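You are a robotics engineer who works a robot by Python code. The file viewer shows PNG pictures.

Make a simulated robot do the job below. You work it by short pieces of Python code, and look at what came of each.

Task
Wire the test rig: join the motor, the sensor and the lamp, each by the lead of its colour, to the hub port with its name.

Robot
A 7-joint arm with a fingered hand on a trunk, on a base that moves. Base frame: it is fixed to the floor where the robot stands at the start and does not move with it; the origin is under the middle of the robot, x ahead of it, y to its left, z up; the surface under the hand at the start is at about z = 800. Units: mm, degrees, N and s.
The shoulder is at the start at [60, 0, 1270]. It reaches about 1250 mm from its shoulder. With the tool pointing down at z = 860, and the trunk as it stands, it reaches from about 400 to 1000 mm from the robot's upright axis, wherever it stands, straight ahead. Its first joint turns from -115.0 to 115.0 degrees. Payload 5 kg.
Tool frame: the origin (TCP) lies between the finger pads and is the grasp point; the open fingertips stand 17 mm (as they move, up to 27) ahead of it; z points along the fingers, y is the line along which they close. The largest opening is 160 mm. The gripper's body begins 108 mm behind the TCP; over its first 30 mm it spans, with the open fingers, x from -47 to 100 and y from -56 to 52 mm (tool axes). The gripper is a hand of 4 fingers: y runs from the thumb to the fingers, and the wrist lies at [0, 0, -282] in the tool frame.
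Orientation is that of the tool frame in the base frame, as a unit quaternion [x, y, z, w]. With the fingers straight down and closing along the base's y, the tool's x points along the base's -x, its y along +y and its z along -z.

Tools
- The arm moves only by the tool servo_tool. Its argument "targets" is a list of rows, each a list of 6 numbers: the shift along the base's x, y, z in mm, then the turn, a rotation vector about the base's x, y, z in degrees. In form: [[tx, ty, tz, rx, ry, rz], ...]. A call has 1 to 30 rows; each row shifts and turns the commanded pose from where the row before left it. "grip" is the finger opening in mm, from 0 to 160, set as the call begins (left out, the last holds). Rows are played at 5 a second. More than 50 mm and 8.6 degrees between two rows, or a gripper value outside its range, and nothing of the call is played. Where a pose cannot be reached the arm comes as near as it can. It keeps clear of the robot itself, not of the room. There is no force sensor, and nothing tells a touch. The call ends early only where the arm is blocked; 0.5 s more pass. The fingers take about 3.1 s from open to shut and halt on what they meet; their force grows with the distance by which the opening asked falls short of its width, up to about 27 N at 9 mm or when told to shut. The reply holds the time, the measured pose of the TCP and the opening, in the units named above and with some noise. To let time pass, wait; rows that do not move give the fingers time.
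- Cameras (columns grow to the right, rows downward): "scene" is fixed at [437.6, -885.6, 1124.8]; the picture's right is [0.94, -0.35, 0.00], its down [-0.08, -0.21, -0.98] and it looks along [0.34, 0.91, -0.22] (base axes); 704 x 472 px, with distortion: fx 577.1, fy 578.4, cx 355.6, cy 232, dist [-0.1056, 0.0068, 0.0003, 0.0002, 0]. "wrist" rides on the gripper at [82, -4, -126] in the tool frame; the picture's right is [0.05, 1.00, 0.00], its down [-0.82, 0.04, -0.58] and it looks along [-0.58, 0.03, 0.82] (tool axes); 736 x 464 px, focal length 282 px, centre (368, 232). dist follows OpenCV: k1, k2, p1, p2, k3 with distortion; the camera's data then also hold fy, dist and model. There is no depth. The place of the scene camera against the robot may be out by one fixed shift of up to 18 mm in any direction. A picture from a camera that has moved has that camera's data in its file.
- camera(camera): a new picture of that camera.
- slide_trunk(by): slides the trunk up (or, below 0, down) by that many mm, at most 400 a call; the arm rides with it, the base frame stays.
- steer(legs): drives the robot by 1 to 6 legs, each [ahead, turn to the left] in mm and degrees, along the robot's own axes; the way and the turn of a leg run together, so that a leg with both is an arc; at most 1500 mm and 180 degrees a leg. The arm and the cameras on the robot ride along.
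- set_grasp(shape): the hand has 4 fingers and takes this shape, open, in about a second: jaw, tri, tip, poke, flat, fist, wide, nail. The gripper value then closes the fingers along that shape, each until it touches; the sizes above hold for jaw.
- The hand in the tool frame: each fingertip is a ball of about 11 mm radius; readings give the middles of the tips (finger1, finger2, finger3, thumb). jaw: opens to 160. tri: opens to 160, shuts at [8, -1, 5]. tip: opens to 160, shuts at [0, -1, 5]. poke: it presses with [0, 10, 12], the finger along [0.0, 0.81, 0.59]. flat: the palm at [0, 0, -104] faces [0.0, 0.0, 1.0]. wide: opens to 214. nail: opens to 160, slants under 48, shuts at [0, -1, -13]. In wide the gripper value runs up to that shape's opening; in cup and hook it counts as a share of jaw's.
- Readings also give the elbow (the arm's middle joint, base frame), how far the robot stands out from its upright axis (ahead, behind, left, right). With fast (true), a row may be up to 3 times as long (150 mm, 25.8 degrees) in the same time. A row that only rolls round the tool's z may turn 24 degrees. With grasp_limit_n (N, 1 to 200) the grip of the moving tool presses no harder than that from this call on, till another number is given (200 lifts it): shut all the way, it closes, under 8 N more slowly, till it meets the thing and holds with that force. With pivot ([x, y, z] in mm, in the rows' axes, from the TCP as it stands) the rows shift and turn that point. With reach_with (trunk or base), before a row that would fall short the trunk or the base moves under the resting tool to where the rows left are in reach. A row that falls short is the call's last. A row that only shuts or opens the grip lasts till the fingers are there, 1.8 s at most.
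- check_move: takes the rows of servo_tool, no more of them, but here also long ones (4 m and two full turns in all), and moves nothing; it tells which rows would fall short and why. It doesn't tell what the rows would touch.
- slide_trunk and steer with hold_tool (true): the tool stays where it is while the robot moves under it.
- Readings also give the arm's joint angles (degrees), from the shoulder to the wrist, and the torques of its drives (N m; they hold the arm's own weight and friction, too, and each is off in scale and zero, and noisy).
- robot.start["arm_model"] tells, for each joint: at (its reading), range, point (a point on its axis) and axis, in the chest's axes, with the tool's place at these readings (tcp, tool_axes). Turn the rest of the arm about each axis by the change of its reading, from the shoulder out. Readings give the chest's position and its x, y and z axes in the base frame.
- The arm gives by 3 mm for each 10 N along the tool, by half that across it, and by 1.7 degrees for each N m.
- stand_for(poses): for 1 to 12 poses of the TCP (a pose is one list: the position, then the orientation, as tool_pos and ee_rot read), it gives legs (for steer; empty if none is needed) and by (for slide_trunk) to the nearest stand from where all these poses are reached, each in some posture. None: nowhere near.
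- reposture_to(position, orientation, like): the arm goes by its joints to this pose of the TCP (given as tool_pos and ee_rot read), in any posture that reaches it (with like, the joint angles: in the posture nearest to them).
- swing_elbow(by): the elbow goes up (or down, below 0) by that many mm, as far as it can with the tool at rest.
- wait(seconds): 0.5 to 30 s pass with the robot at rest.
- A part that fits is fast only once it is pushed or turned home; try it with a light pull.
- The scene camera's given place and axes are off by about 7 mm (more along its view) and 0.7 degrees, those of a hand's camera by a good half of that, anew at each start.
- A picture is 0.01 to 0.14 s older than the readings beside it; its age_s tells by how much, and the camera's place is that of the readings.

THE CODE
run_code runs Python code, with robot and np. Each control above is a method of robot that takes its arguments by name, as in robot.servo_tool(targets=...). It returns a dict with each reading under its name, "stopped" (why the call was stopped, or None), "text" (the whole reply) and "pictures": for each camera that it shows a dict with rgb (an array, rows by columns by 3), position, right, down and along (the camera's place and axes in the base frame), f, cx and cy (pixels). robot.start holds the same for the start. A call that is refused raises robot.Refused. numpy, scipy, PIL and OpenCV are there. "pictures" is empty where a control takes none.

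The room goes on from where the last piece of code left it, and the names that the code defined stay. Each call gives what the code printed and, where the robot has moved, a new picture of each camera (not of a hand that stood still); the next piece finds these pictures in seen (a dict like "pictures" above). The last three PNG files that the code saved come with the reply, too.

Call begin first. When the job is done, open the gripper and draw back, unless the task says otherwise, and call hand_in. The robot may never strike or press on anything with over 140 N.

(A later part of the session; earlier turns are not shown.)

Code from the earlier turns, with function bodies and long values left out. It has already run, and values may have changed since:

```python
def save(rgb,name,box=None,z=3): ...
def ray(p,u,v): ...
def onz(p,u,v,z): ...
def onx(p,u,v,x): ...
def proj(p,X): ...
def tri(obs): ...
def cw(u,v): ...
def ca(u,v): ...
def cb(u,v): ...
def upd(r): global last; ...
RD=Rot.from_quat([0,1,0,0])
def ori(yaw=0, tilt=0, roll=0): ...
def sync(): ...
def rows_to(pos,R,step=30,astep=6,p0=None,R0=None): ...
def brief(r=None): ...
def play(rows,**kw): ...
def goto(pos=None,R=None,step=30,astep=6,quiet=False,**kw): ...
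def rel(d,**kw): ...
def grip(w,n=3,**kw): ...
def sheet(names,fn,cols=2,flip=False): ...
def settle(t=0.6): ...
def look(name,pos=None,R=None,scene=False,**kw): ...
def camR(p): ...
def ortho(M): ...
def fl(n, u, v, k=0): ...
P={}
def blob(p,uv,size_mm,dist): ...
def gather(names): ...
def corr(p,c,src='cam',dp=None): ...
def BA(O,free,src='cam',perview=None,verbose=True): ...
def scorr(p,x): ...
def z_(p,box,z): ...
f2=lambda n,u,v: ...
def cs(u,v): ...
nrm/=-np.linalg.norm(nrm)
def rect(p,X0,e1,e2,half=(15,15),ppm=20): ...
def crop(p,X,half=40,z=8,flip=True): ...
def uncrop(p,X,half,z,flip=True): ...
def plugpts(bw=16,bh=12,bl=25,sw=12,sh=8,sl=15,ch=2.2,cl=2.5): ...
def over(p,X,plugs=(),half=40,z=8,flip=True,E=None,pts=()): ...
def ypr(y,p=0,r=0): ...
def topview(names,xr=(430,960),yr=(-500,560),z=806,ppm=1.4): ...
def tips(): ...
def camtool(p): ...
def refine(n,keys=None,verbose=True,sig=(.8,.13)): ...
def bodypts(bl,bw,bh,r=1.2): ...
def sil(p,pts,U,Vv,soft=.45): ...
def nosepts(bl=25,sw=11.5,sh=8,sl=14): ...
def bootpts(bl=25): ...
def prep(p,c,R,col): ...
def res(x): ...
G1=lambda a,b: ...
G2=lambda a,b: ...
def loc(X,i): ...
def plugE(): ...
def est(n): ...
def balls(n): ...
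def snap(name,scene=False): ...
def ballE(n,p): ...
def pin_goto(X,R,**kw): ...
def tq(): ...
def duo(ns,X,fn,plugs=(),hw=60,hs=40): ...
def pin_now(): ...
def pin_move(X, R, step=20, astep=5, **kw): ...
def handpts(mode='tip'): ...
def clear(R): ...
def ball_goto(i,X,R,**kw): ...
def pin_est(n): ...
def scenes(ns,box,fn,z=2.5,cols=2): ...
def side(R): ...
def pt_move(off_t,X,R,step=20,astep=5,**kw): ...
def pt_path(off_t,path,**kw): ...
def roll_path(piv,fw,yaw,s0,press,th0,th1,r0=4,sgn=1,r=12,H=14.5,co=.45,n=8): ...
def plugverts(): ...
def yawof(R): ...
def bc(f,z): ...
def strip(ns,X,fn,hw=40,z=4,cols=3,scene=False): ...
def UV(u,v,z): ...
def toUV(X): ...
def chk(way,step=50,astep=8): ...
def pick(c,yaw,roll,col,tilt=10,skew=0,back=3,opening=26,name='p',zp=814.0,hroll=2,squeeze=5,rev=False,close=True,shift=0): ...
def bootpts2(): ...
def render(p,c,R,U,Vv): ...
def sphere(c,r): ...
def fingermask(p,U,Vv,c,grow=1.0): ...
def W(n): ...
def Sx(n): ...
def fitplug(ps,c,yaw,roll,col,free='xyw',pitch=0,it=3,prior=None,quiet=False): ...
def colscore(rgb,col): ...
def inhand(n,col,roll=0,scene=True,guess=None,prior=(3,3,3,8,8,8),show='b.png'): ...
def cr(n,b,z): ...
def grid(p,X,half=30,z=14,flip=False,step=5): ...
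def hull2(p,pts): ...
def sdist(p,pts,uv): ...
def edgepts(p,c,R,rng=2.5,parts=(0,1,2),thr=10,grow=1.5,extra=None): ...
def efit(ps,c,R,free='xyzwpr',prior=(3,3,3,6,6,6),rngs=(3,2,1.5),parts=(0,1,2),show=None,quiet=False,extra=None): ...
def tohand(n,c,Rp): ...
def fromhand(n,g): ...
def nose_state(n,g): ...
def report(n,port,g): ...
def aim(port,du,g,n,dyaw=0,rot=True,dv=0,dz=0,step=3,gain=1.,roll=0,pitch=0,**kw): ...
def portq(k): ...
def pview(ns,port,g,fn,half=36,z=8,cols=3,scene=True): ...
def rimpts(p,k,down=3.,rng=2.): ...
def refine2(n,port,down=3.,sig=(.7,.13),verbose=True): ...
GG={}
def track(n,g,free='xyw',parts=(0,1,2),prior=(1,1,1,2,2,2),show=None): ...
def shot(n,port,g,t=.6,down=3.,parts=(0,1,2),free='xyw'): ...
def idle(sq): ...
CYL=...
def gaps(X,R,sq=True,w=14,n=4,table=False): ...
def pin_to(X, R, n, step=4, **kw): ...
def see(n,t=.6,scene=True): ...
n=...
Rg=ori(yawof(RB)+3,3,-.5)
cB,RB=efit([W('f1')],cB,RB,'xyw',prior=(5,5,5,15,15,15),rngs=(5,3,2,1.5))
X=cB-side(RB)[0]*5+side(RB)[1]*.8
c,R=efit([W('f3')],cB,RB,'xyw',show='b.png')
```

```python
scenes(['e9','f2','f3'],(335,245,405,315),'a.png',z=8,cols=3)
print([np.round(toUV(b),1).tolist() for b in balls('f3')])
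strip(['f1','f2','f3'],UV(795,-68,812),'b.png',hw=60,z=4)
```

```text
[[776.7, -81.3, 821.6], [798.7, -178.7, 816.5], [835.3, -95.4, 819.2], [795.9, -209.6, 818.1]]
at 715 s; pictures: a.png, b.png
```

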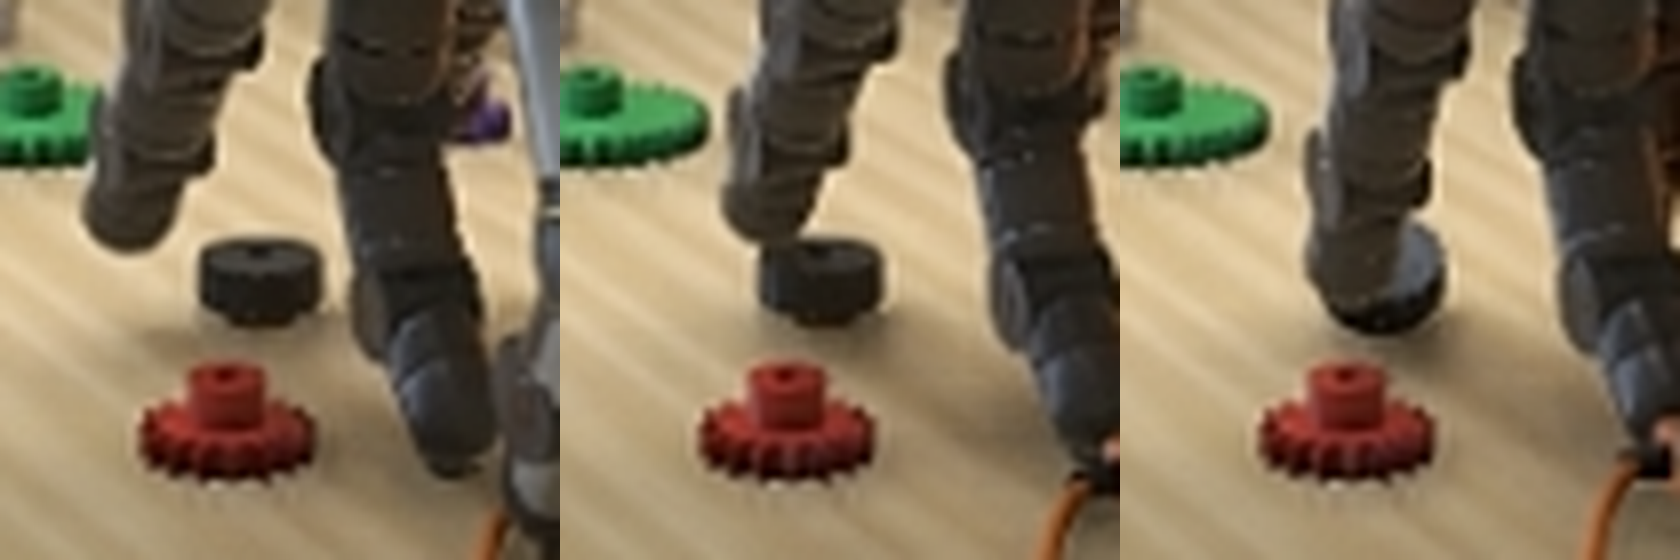

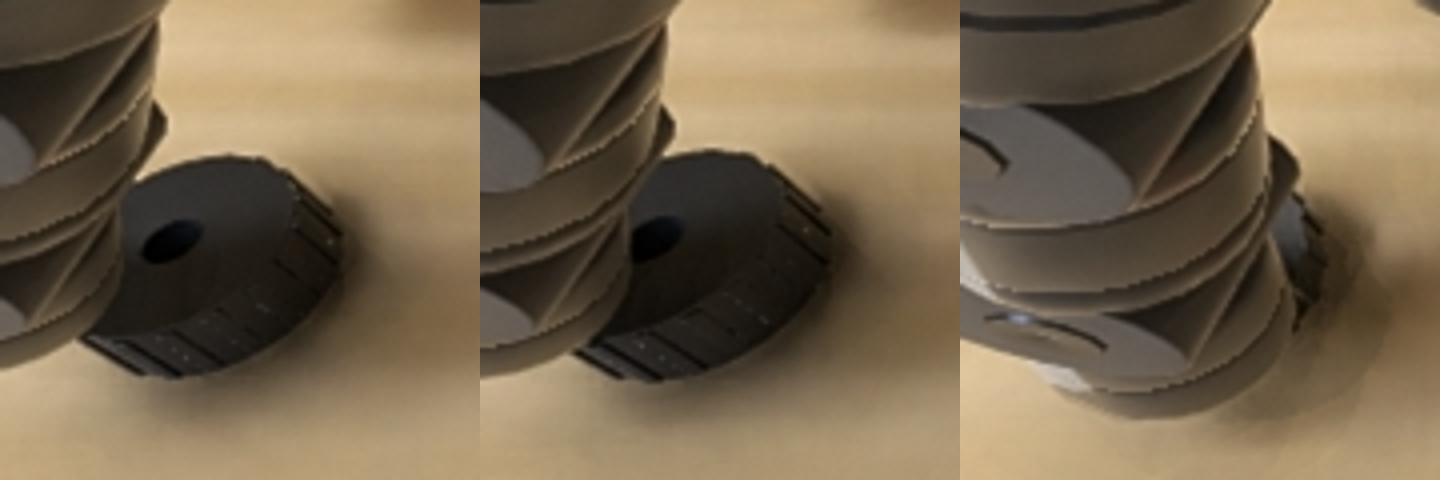

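```python
grip(17,5);see('f4',1.5);print(last['fingertips'])
scenes(['f2','f3','f4'],(335,245,405,315),'a.png',z=8,cols=3)
strip(['f1','f2','f4'],UV(795,-68,812),'b.png',hw=60,z=4)
```

```text
t 716.4 pos [ 810.9 -119.7  818.1] err [-4.3 -1.4 -0.3] rot err [ 0.3 -0.3  0.3] w 18.1 q [   7.5   62.    -2.4   85.6    4.8   29.2 -102.8] 
f4 pinch [797.5, -194.0, 815.1] w 17.8 tq [ -1.  -45.   -4.   -9.3]
[[29.9, 107.7, -2.4], [0.8, 15.1, 5.5], [-30.4, 100.9, 2.9], [0.0, -20.7, 3.3]]
at 718 s; pictures: scene, wrist, a.png, b.png
```

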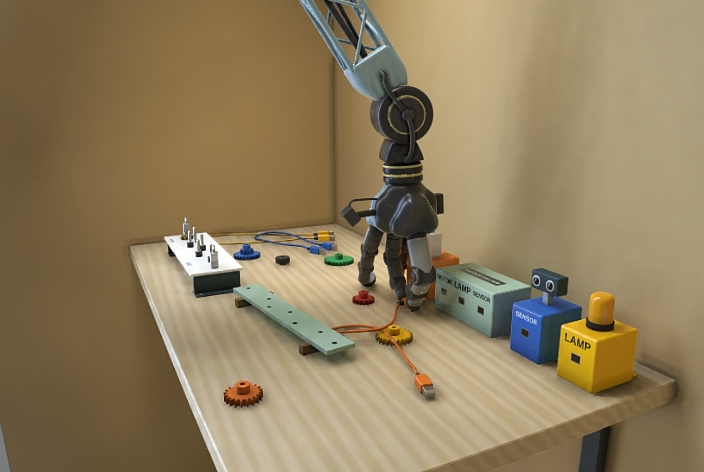

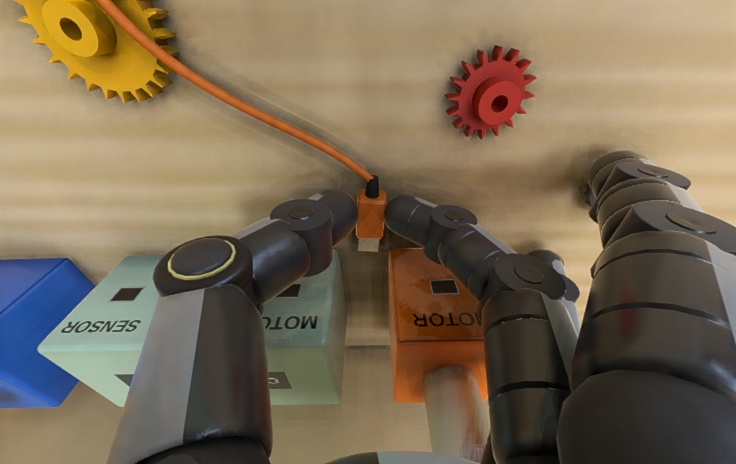

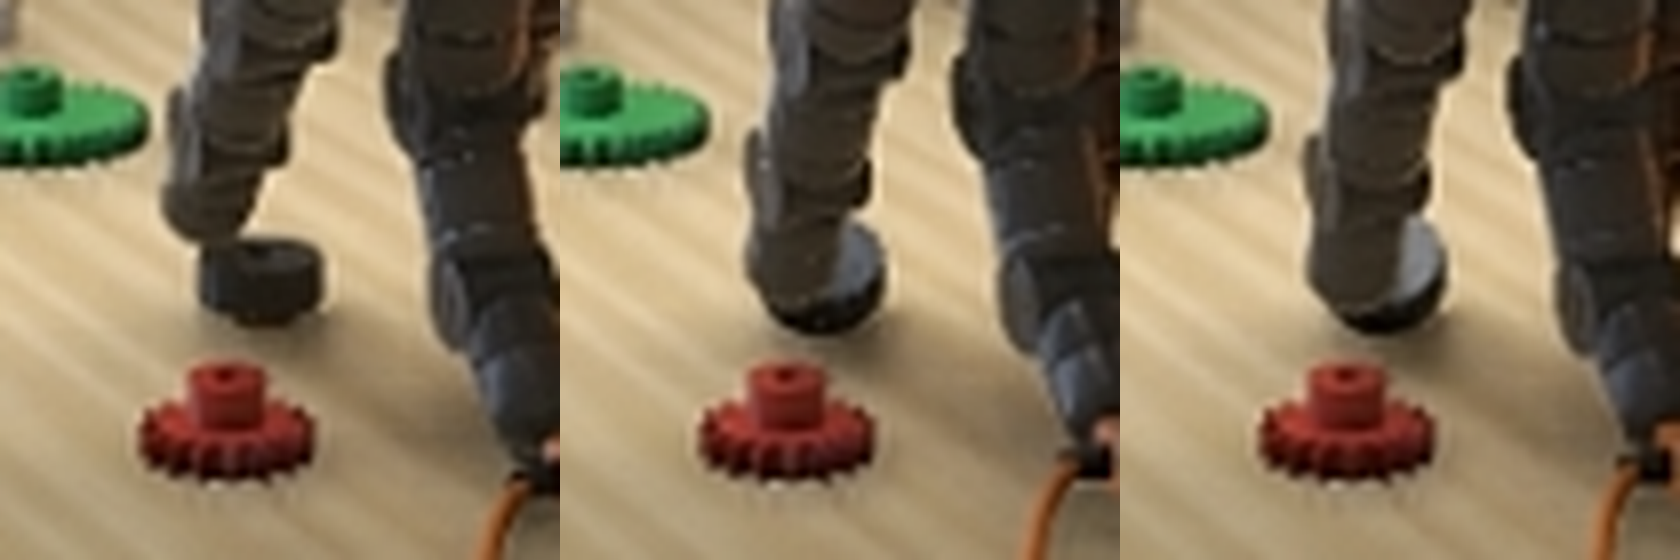

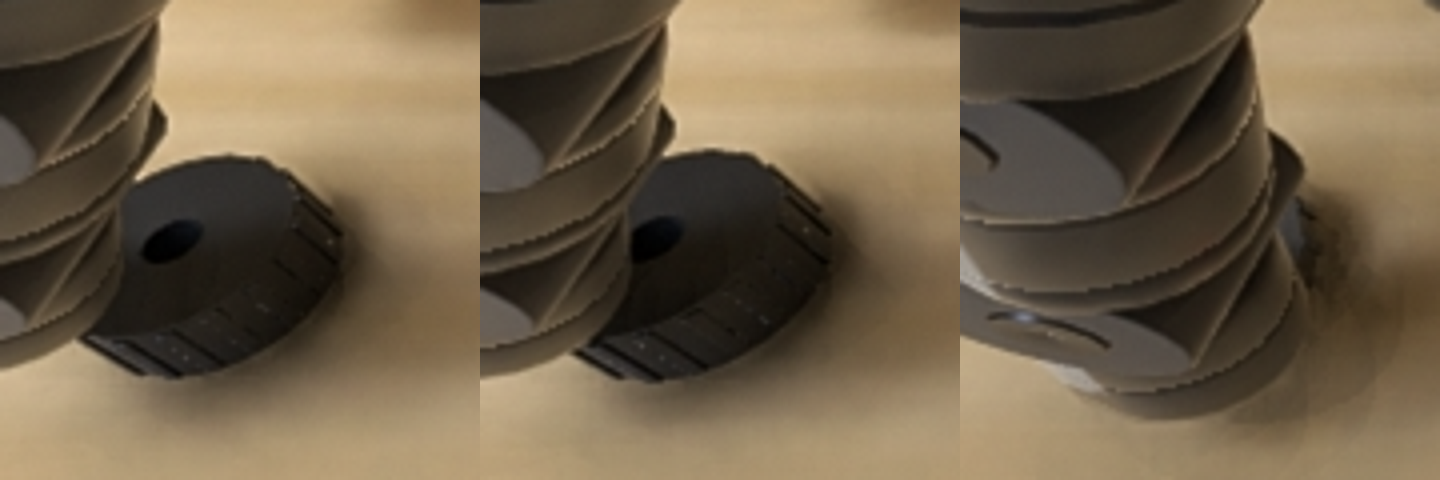

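```python
grip(26,5);see('f5',1.5);print(last['fingertips'])
scenes(['f2','f4','f5'],(335,245,405,315),'a.png',z=8,cols=3)
strip(['f1','f2','f5'],UV(795,-68,812),'b.png',hw=60,z=4)
```

```text
t 720.0 pos [ 811.9 -119.4  818.4] err [-3.3 -1.1 -0. ] rot err [-0.3 -0.3 -0. ] w 26.3 q [   7.    62.    -2.9   85.7    4.7   29.1 -102.2] 
f5 pinch [797.0, -195.9, 815.5] w 26.9 tq [ -2.  -43.3  -2.8  -9.2]
[[30.1, 125.5, -14.8], [0.8, 23.9, 6.4], [-30.0, 124.3, -13.5], [-0.1, -26.7, 3.5]]
at 722 s; pictures: scene, wrist, a.png, b.png
```

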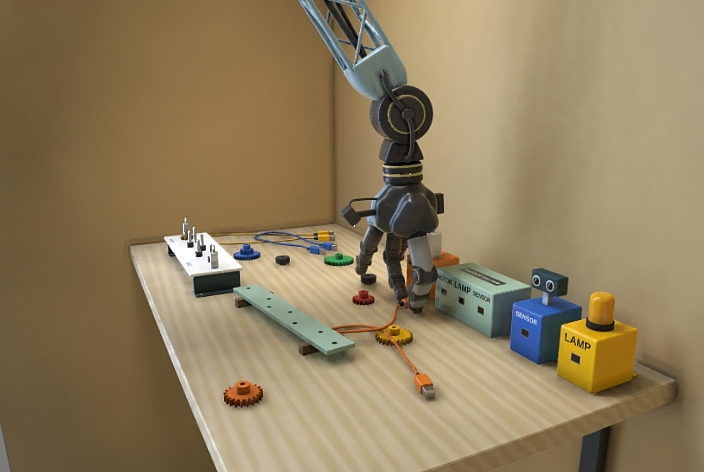

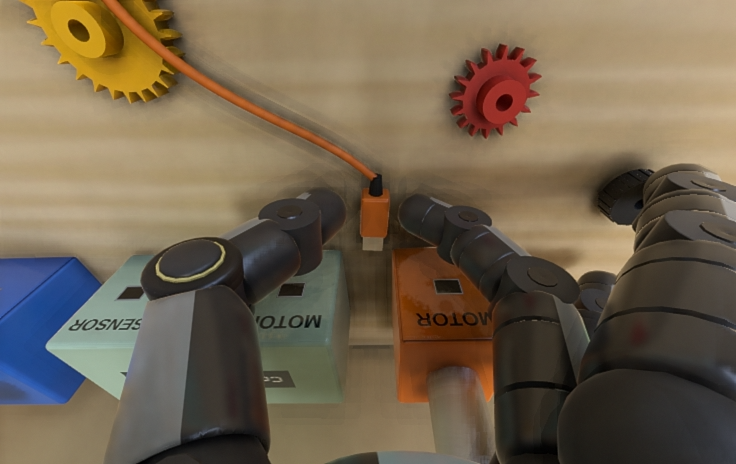

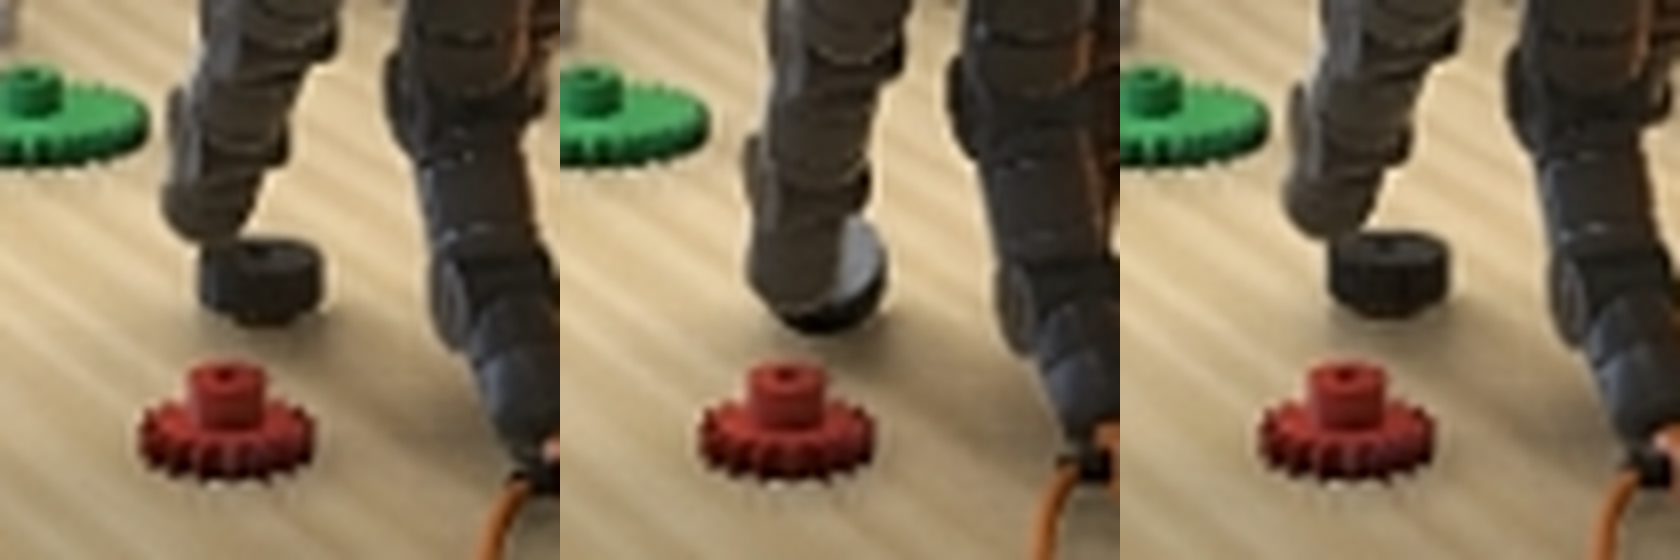

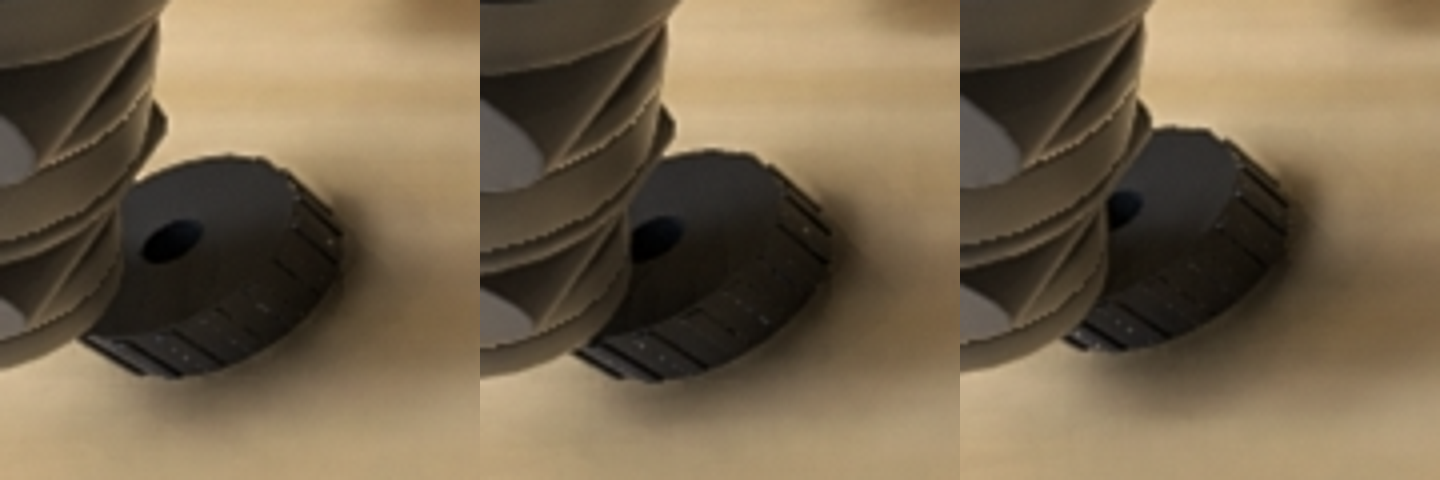

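```python
CYL['sp1']=(799,-64,15,817)
_idle=idle
def idle(sq):
    if not sq: return _idle(False)
    return _idle(True)+_idle(False)+[('i%sm'%nm,[30*s,110,-3],10) for s,nm in((-1,'F'),(1,'R'))]
c=pin_est('f5')+nrm*5;c[2]=809.2
cB,RB=efit([W('f5')],c,ypr(0),'xyw',prior=(5,5,5,15,15,15),rngs=(5,3,2,1.5),show='b.png')
X=cB-side(RB)[0]*5+side(RB)[1]*1.5;X[2]=814
for y in(3,5,7,9,11): print(y,gaps(X,ori(y,3,-.5),True))
```

```text
efit uv [802.2, -194.49, 809.2] ypr [0.6, 0.0, 0.0] n [232] med 0.18
3 [(7.3, 'iRm', 'sp1'), (8.5, 'iR', 'sp1'), (9.0, 'iFp', 'Mbox'), (13.1, 'iFm', 'sp1')]
5 [(9.4, 'iFm', 'sp1'), (10.5, 'iFp', 'Mbox'), (11.1, 'iRm', 'sp1'), (11.2, 'iF', 'sp1')]
7 [(5.8, 'iFm', 'sp1'), (8.8, 'iF', 'sp1'), (12.3, 'iFp', 'Mbox'), (14.8, 'iF', 'sp1')]
9 [(2.4, 'iFm', 'sp1'), (7.2, 'iF', 'sp1'), (12.0, 'iF', 'sp1'), (14.2, 'iFp', 'Mbox')]
11 [(-0.5, 'iFm', 'sp1'), (6.7, 'iF', 'sp1'), (9.4, 'iF', 'sp1'), (14.8, 'iRd', 'rgear')]
at 722 s; pictures: b.png
```

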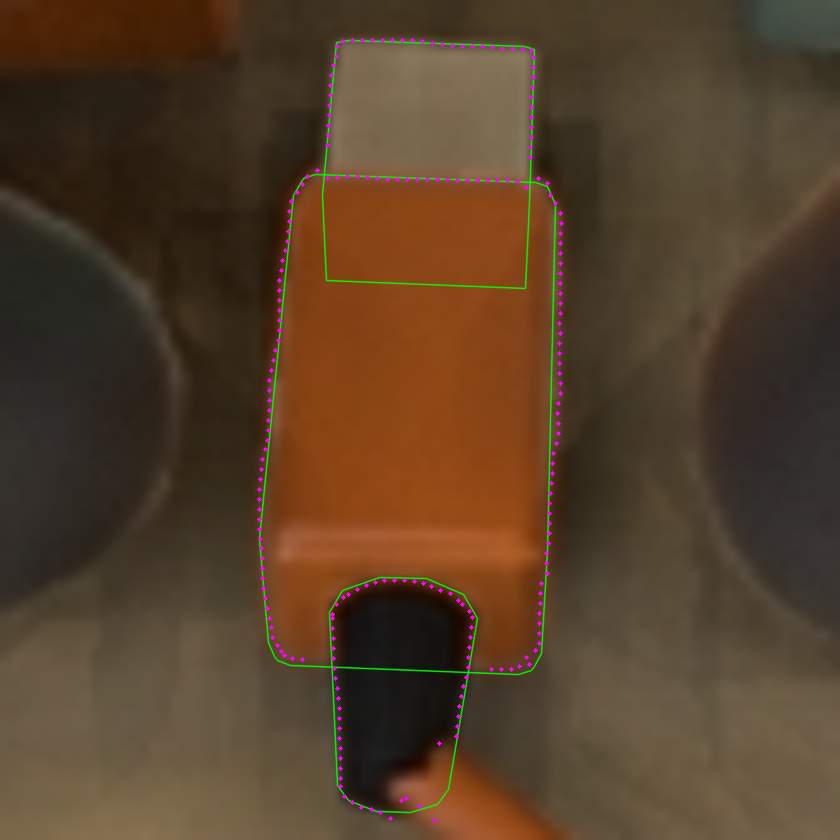

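```python
def fitheld(n,yaw,back,roll=0,show=None):
    pn=pin_est(n);R=ypr(yaw,0,roll);c=pn+side(R)[0]*back+side(R)[1]*.3;c[2]=809.2 if roll==0 else 810.3
    c,R=efit([W(n)],c,R,'xyw',prior=(5,5,5,15,15,15),rngs=(5,3,2,1.5),show=show)
    hy=(est(n)[1]*RD.inv()).as_euler('ZYX',degrees=True)
    print('pinch in plug',np.round(R.inv().apply(pn-c),1),'skew',round((hy[0]-yawof(R)+180)%360-180,1),'balls z',np.round(balls(n)[[1,3],2],1));return tohand(n,c,R)
rel([0,0,4],quiet=True);see('f6')
Rg=ori(4.5,2,-1);X=cB-side(RB)[0]*5+side(RB)[1]*.3;X[2]=818
pin_to(X,Rg,'f6');see('f7')
cB,RB=efit([W('f7')],cB,RB,'xyw',prior=(5,5,5,15,15,15),rngs=(5,3,2,1.5))
X=cB-side(RB)[0]*5+side(RB)[1]*.3;X[2]=812.5
pin_to(X,Rg,'f7',step=3);see('f8')
grip(7,5);see('f9',1.);print(last['fingertips'])
G=fitheld('f9',2,5,show='b.png')
scenes(['f5','f9'],(335,245,435,325),'a.png',z=7,cols=2)
```

```text
f6 pinch [797.1, -195.2, 818.1] w 27.6 tq [ -2.7 -47.5  -2.7 -11. ]
t 723.5 pos [ 812.2 -118.6  821.5] err [-3.  -1.7 -0.8] rot err [-0.1 -0.3  0.4] w 27.6 q [   6.7   62.1   -3.    84.9    4.1   30.5 -106.3] 
f7 pinch [798.1, -193.3, 817.7] w 27.6 tq [ -2.5 -47.5  -3.3 -10.5]
efit uv [802.15, -194.35, 809.2] ypr [0.4, 0.0, 0.0] n [234] med 0.18
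t 724.8 pos [ 810.1 -117.7  818.9] err [-4.2 -0.4  1.8] rot err [-0.1 -0.4  0.1] w 28.1 q [   6.9   62.4   -2.8   85.     4.1   30.2 -106.3] 
f8 pinch [796.7, -194.2, 813.2] w 25.2 tq [ -3.6 -46.7  -3.5 -10.1]
t 727.1 pos [ 810.8 -118.9  818. ] err [-3.5 -1.6  0.9] rot err [-0.2 -0.4  0.2] w 12.0 q [   6.7   62.4   -3.1   85.     4.    30.1 -106.1] 
f9 pinch [796.8, -194.3, 814.4] w 11.6 tq [ -2.5 -44.5  -3.6  -9.9]
[[30.4, 95.3, 3.6], [-0.4, 14.3, 5.6], [-29.7, 101.1, 2.1], [-0.7, -17.9, 4.2]]
efit uv [802.98, -194.35, 809.2] ypr [3.5, 0.0, 0.0] n [159] med 0.18
pinch in plug [-6.2 -0.1  5.2] skew 1.2 balls z [813.7 815.8]
at 728 s; pictures: scene, wrist, b.png, a.png
```

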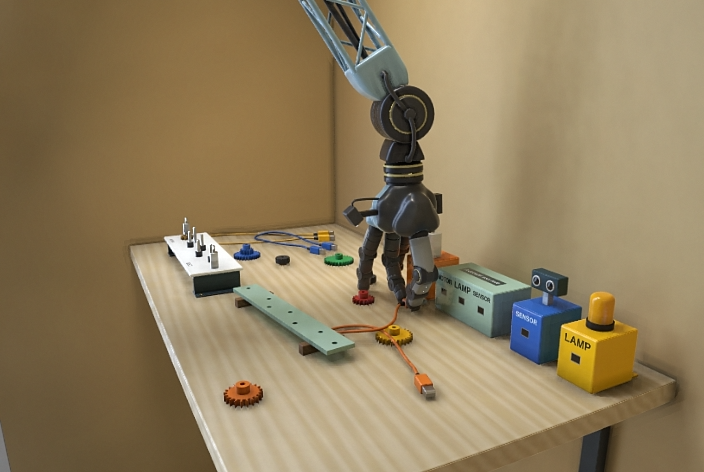

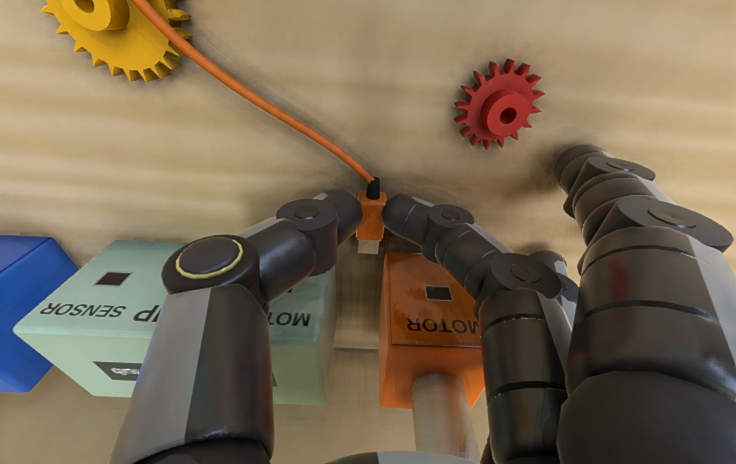

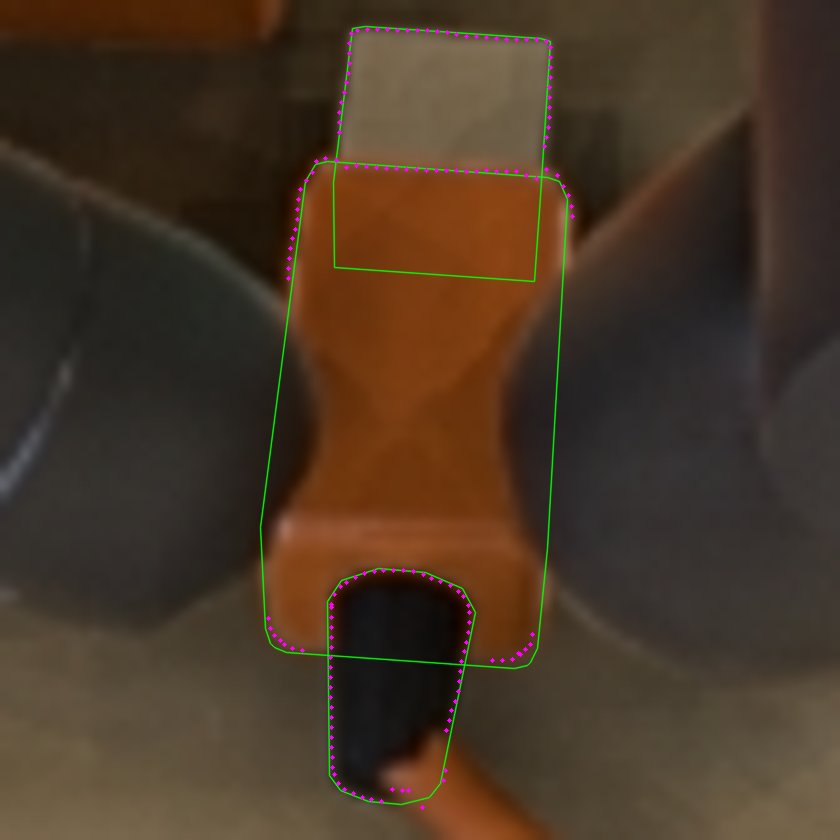

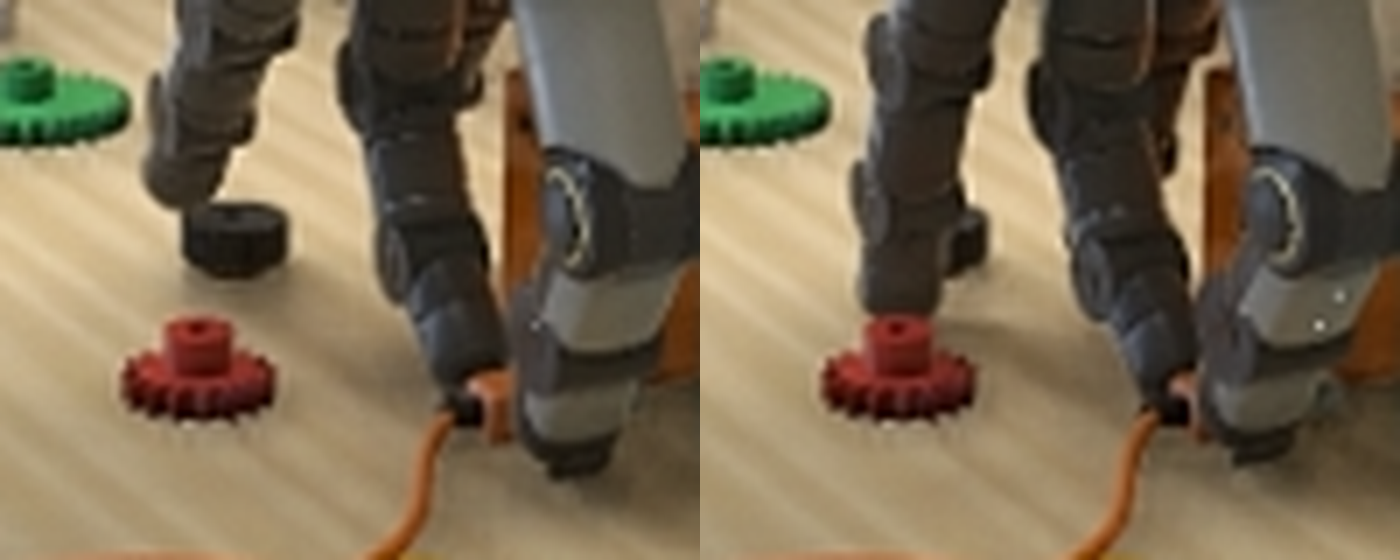

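```python
pin_move(pin_now()+[0,0,8],None,step=4)
pin_move(pin_now()+[0,0,21]-nrm*10,None,step=6);see('m21');G1=track('m21',G,'xywp',prior=(1,1,1,3,3,3),show='b.png');report('m21','M',G1)
print(gaps(UV(832.2-18.7,-156,842.3),ori(6.5,2,-1),True))
aim('M',-10,G1,'m21',step=6);shot('m22','M',G1)
aim('M',-4,GG['m22'],'m22',gain=.8);shot('m23','M',G1)
pview(['m22','m23'],'M',G1,'a.png',z=10,scene=False)
```

```text
t 728.8 pos [ 810.  -118.6  824.3] err [-4.3 -1.3 -0.8] rot err [-0.1 -0.3  0.2] w 11.5 q [   6.8   61.8   -2.9   85.2    3.9   30.5 -106.2] 
t 730.1 pos [ 800.9 -117.4  844.2] err [-3.5  0.9 -1.9] rot err [-0.1 -0.4  0.3] w 11.5 q [   7.    59.2   -2.8   88.     3.7   30.4 -106.1] 
m21 pinch [786.8, -192.6, 841.1] w 11.5 tq [ -2.2 -45.9  -4.3 -10.7]
m21 nose-port [-12.67, -37.32, -1.44] ypr [-1.9, 0.4, 0.1]
[(4.0, 'thD', 'Mbox'), (5.9, 'th', 'Mbox'), (8.6, 'fD', 'Mbox'), (9.1, 'f', 'Mbox')]
t 732.6 pos [799.9 -83.3 847.7] err [-3.6 -1.4  0.4] rot err [-0.4 -0.4  0.3] w 10.7 q [   4.3   58.5   -2.5   89.5    2.9   29.1 -104.8] 
m22 nose-port [-9.98, -1.14, 0.3] ypr [0.2, -0.1, -0.0]
   in hand [0.28, -0.04, -0.01] [ 0. -0.  0.] tq [ -0.4 -46.   -4.2 -11.4   0.1   0.4   0.1] w None
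t 734.2 pos [806.9 -79.9 846.1] err [-2.5  0.5 -1.1] rot err [-0.4 -0.6  0.4] w 10.7 q [   4.2   58.9   -2.5   88.4    2.8   29.7 -104.6] 
m23 nose-port [-3.93, -0.66, 0.22] ypr [-0.5, -0.0, -0.1]
   in hand [-0.06, -0.24, 0.01] [-0.7  0.  -0. ] tq [ -2.8 -47.5  -3.8 -11.1  -0.    0.1  -0. ] w None
at 735 s; pictures: scene, wrist, b.png, a.png
```

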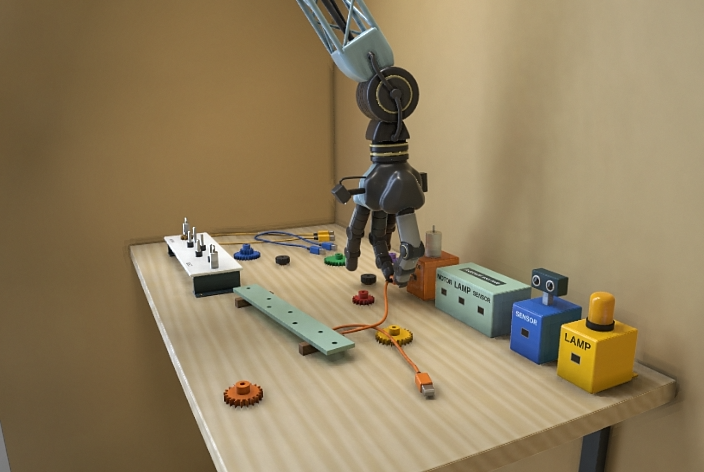

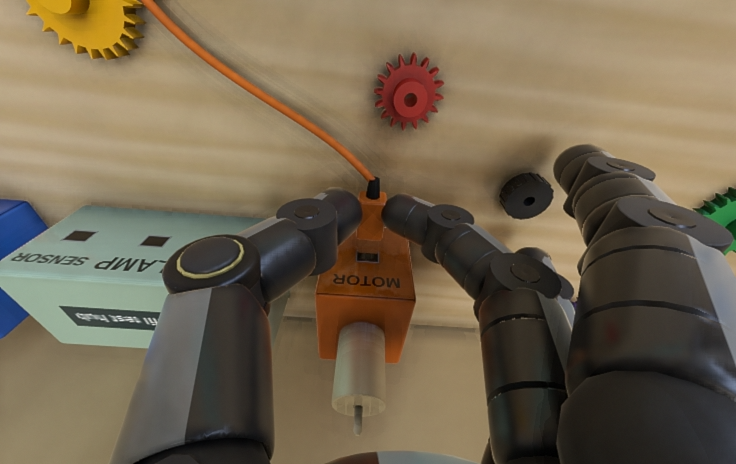

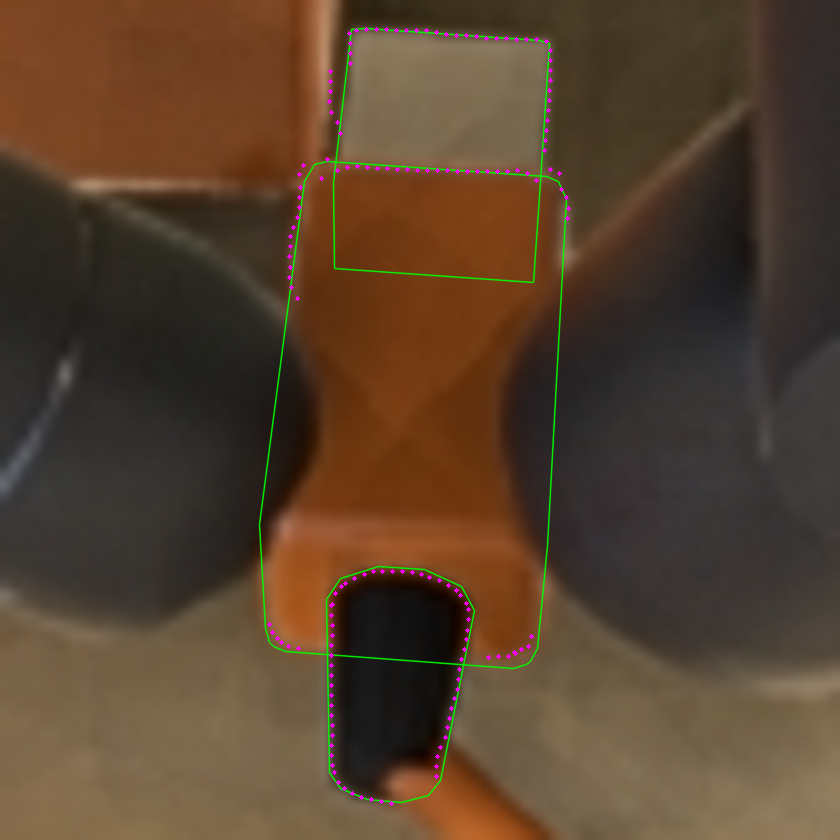

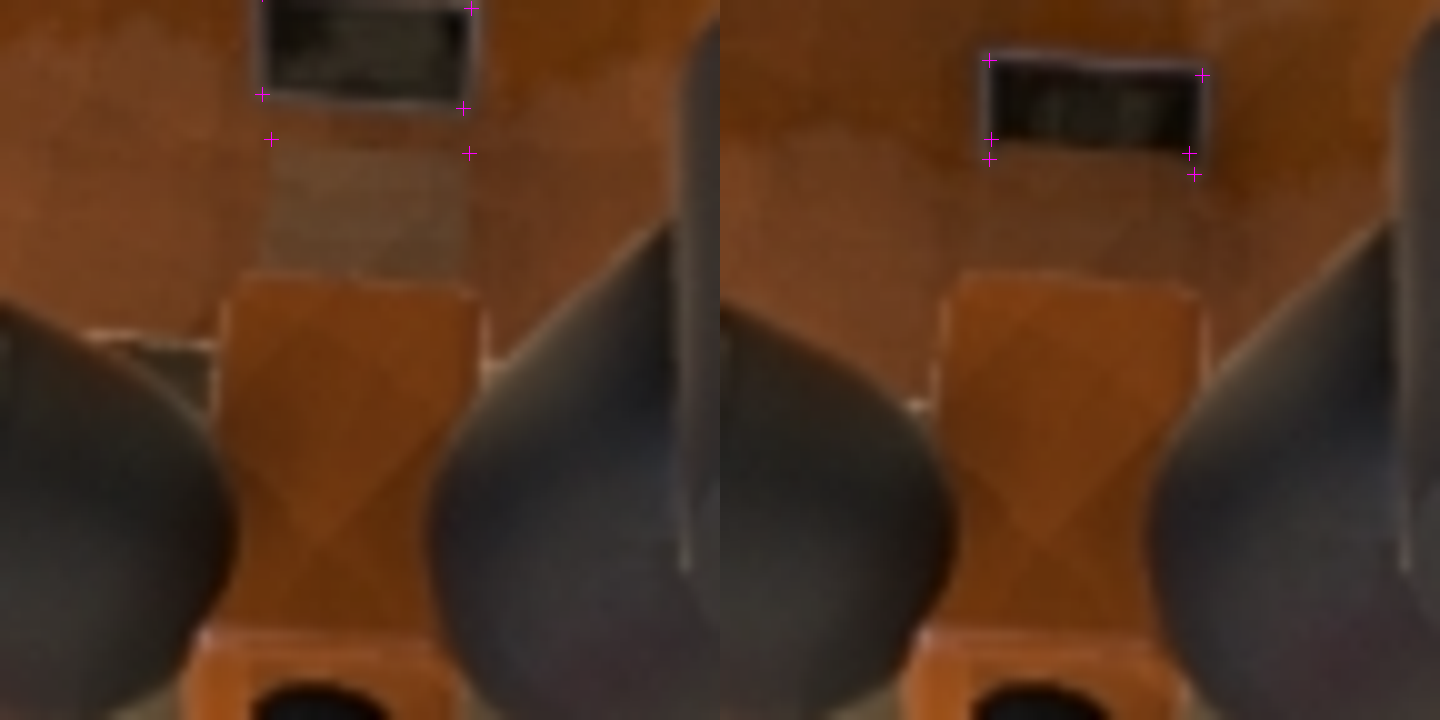

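```python
def shot(n,port,g,t=.5,down=3.,parts=(0,2)):
    settle(t);snap(n,True);refine2(n,port,down,verbose=False);g2=track(n,g,'xyw',parts);report(n,port,g)
    d=g[1].inv().apply(g2[0]-g[0]);a=(g[1].inv()*g2[1]).as_euler('ZYX',degrees=True)[0]
    print('     slip',np.round(d[:2],2).tolist(),round(a,1),'tq',tq()[:4],'w',last['width'])
    return toUV(nose_state(n,g)[0])-toUV(P[port]),np.linalg.norm(d[:2]),abs(a)
report('m23','M',G1)
aim('M',-1.5,G1,'m23',rot=False,gain=.7);e,s,a=shot('m24','M',G1,down=2);n='m24'
if abs(e[1])>.4 or abs(e[2])>.9:
    aim('M',-1.5,G1,n,rot=False,gain=.7);e,s,a=shot('m25','M',G1,down=2);n='m25'
ns=[n]
for i,du in enumerate([1.5,4.5]):
    aim('M',du,G1,n,rot=False,gain=.7,step=1.5);n='m3%d'%i;e,s,a=shot(n,'M',G1,down=1);ns.append(n)
    if s>1 or last['width']<9: break
pview(ns,'M',G1,'a.png',z=8,scene=True)
```

```text
m23 nose-port [-4.0, -0.12, 0.22] ypr [0.1, -0.0, -0.1]
t 735.2 pos [807.5 -81.1 845.5] err [-4.4 -1.1 -1.5] rot err [-0.4 -0.6  0.4] w 10.7 q [   4.2   59.1   -2.5   88.     2.8   30.  -104.5] 
m24 nose-port [-1.76, -0.05, 0.1] ypr [0.2, -0.0, -0.0]
     slip [0.16, -0.18] -0.6 tq [ -2.3 -47.2  -3.2 -10. ] w 10.7
t 736.7 pos [811.9 -80.7 846.8] err [-3.3 -1.  -0.1] rot err [-0.4 -0.6  0.4] w 10.7 q [   4.2   59.3   -2.5   87.4    2.8   30.4 -104.4] 
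m30 nose-port [1.68, -0.08, 0.16] ypr [0.2, -0.1, -0.1]
     slip [0.13, -0.13] -0.3 tq [ -2.  -47.   -3.1 -10.7] w 10.7
t 737.8 pos [813.  -79.4 846.1] err [-5.  -0.  -0.7] rot err [-0.4 -0.6  0.4] w 10.7 q [   4.1   59.5   -2.5   86.9    2.7   30.7 -104.4] 
m31 nose-port [3.88, -0.13, 0.07] ypr [0.2, 0.0, -0.0]
     slip [-0.07, -0.08] -0.1 tq [ -3.2 -48.4  -2.5 -13.2] w 10.7
at 738 s; pictures: scene, wrist, a.png
```

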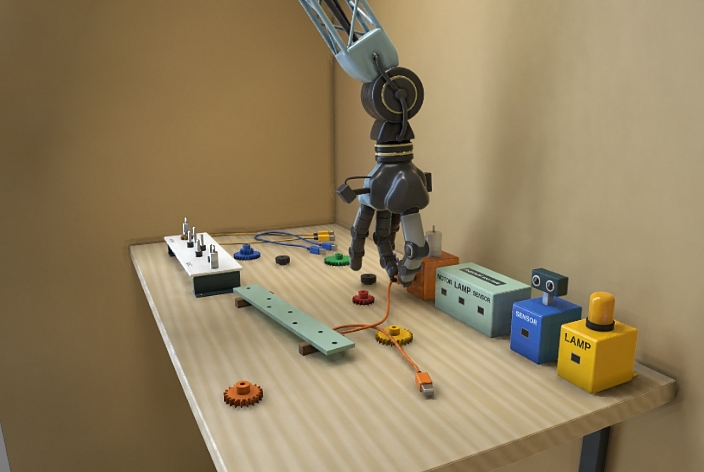

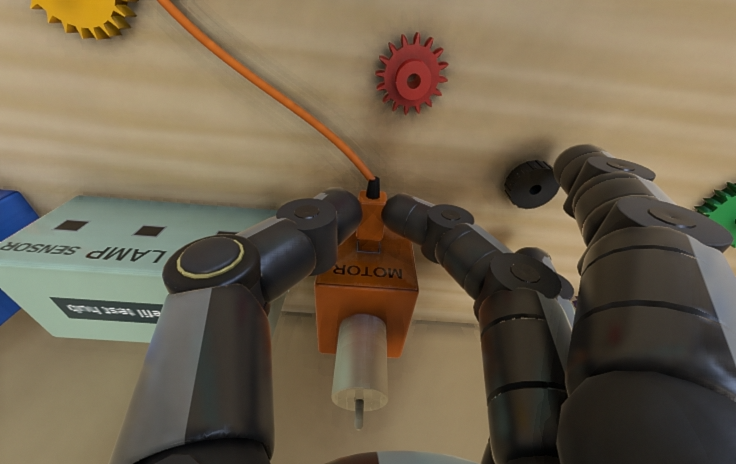

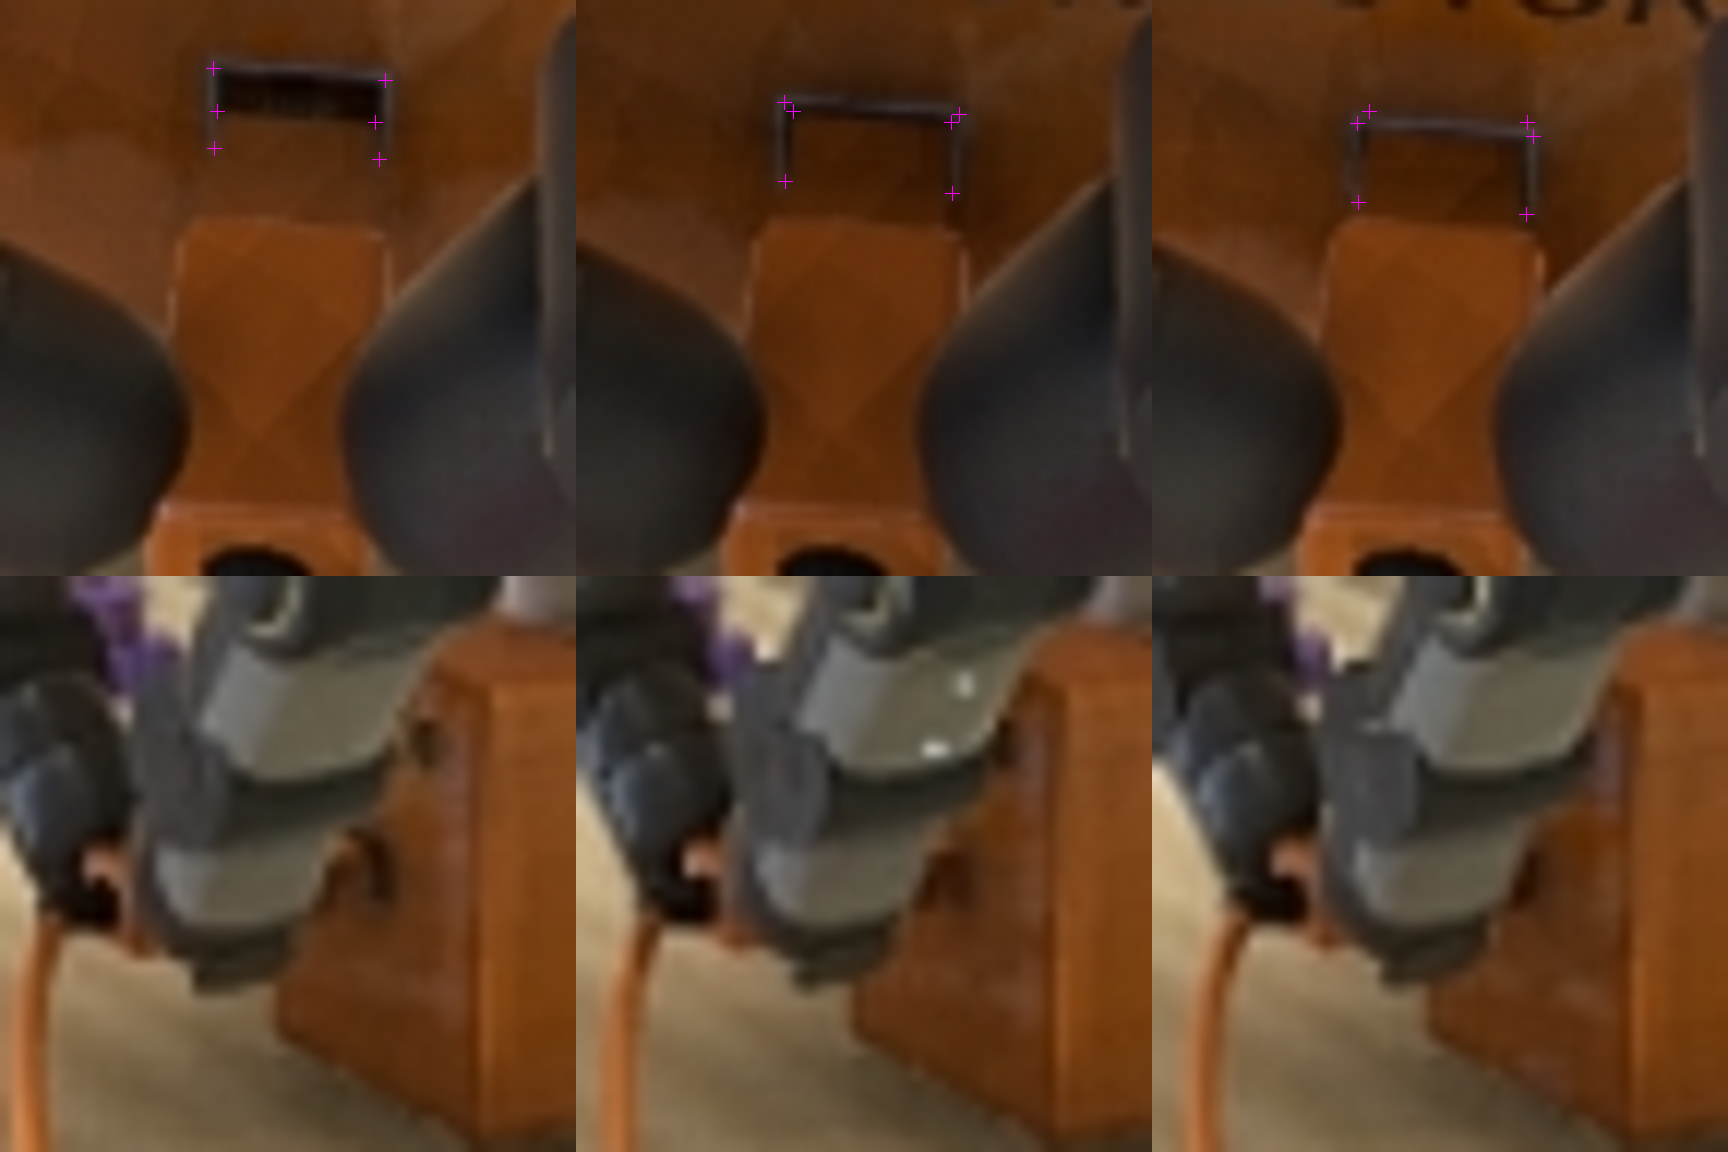

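```python
ns=[]
for i in range(5):
    rel(nrm*2.4,quiet=True);n='m4%d'%i;e,s,a=shot(n,'M',G1,down=0);ns.append(n)
    if s>1.2 or last['width']<9 or e[0]>13.6 or tq()[3]<-24: break
pview(ns[-3:],'M',G1,'a.png',z=8,scene=True)
```

```text
m40 nose-port [5.58, -0.12, 0.08] ypr [0.1, -0.0, -0.1]
     slip [-0.39, 0.01] 0.3 tq [ -2.4 -47.6  -2.1 -14.4] w 10.7
m41 nose-port [8.27, -0.19, -0.55] ypr [0.2, 0.1, -0.0]
     slip [-0.13, 0.03] 0.1 tq [ -3.  -48.4  -2.7 -13.2] w 10.7
m42 nose-port [9.92, -0.67, -0.24] ypr [0.0, 0.4, -0.1]
     slip [-0.63, 0.14] 0.7 tq [ -3.4 -50.7  -3.3 -17.2] w 10.7
m43 nose-port [10.98, -0.74, -0.77] ypr [0.0, 0.4, -0.1]
     slip [-0.66, 0.09] 0.4 tq [ -3.3 -50.6  -2.4 -18.8] w 10.7
m44 nose-port [13.68, -0.37, 0.1] ypr [0.1, 0.4, -0.1]
     slip [-0.72, 0.12] 0.3 tq [ -4.9 -52.3  -2.3 -16.9] w 10.7
at 744 s; pictures: scene, wrist, a.png
```

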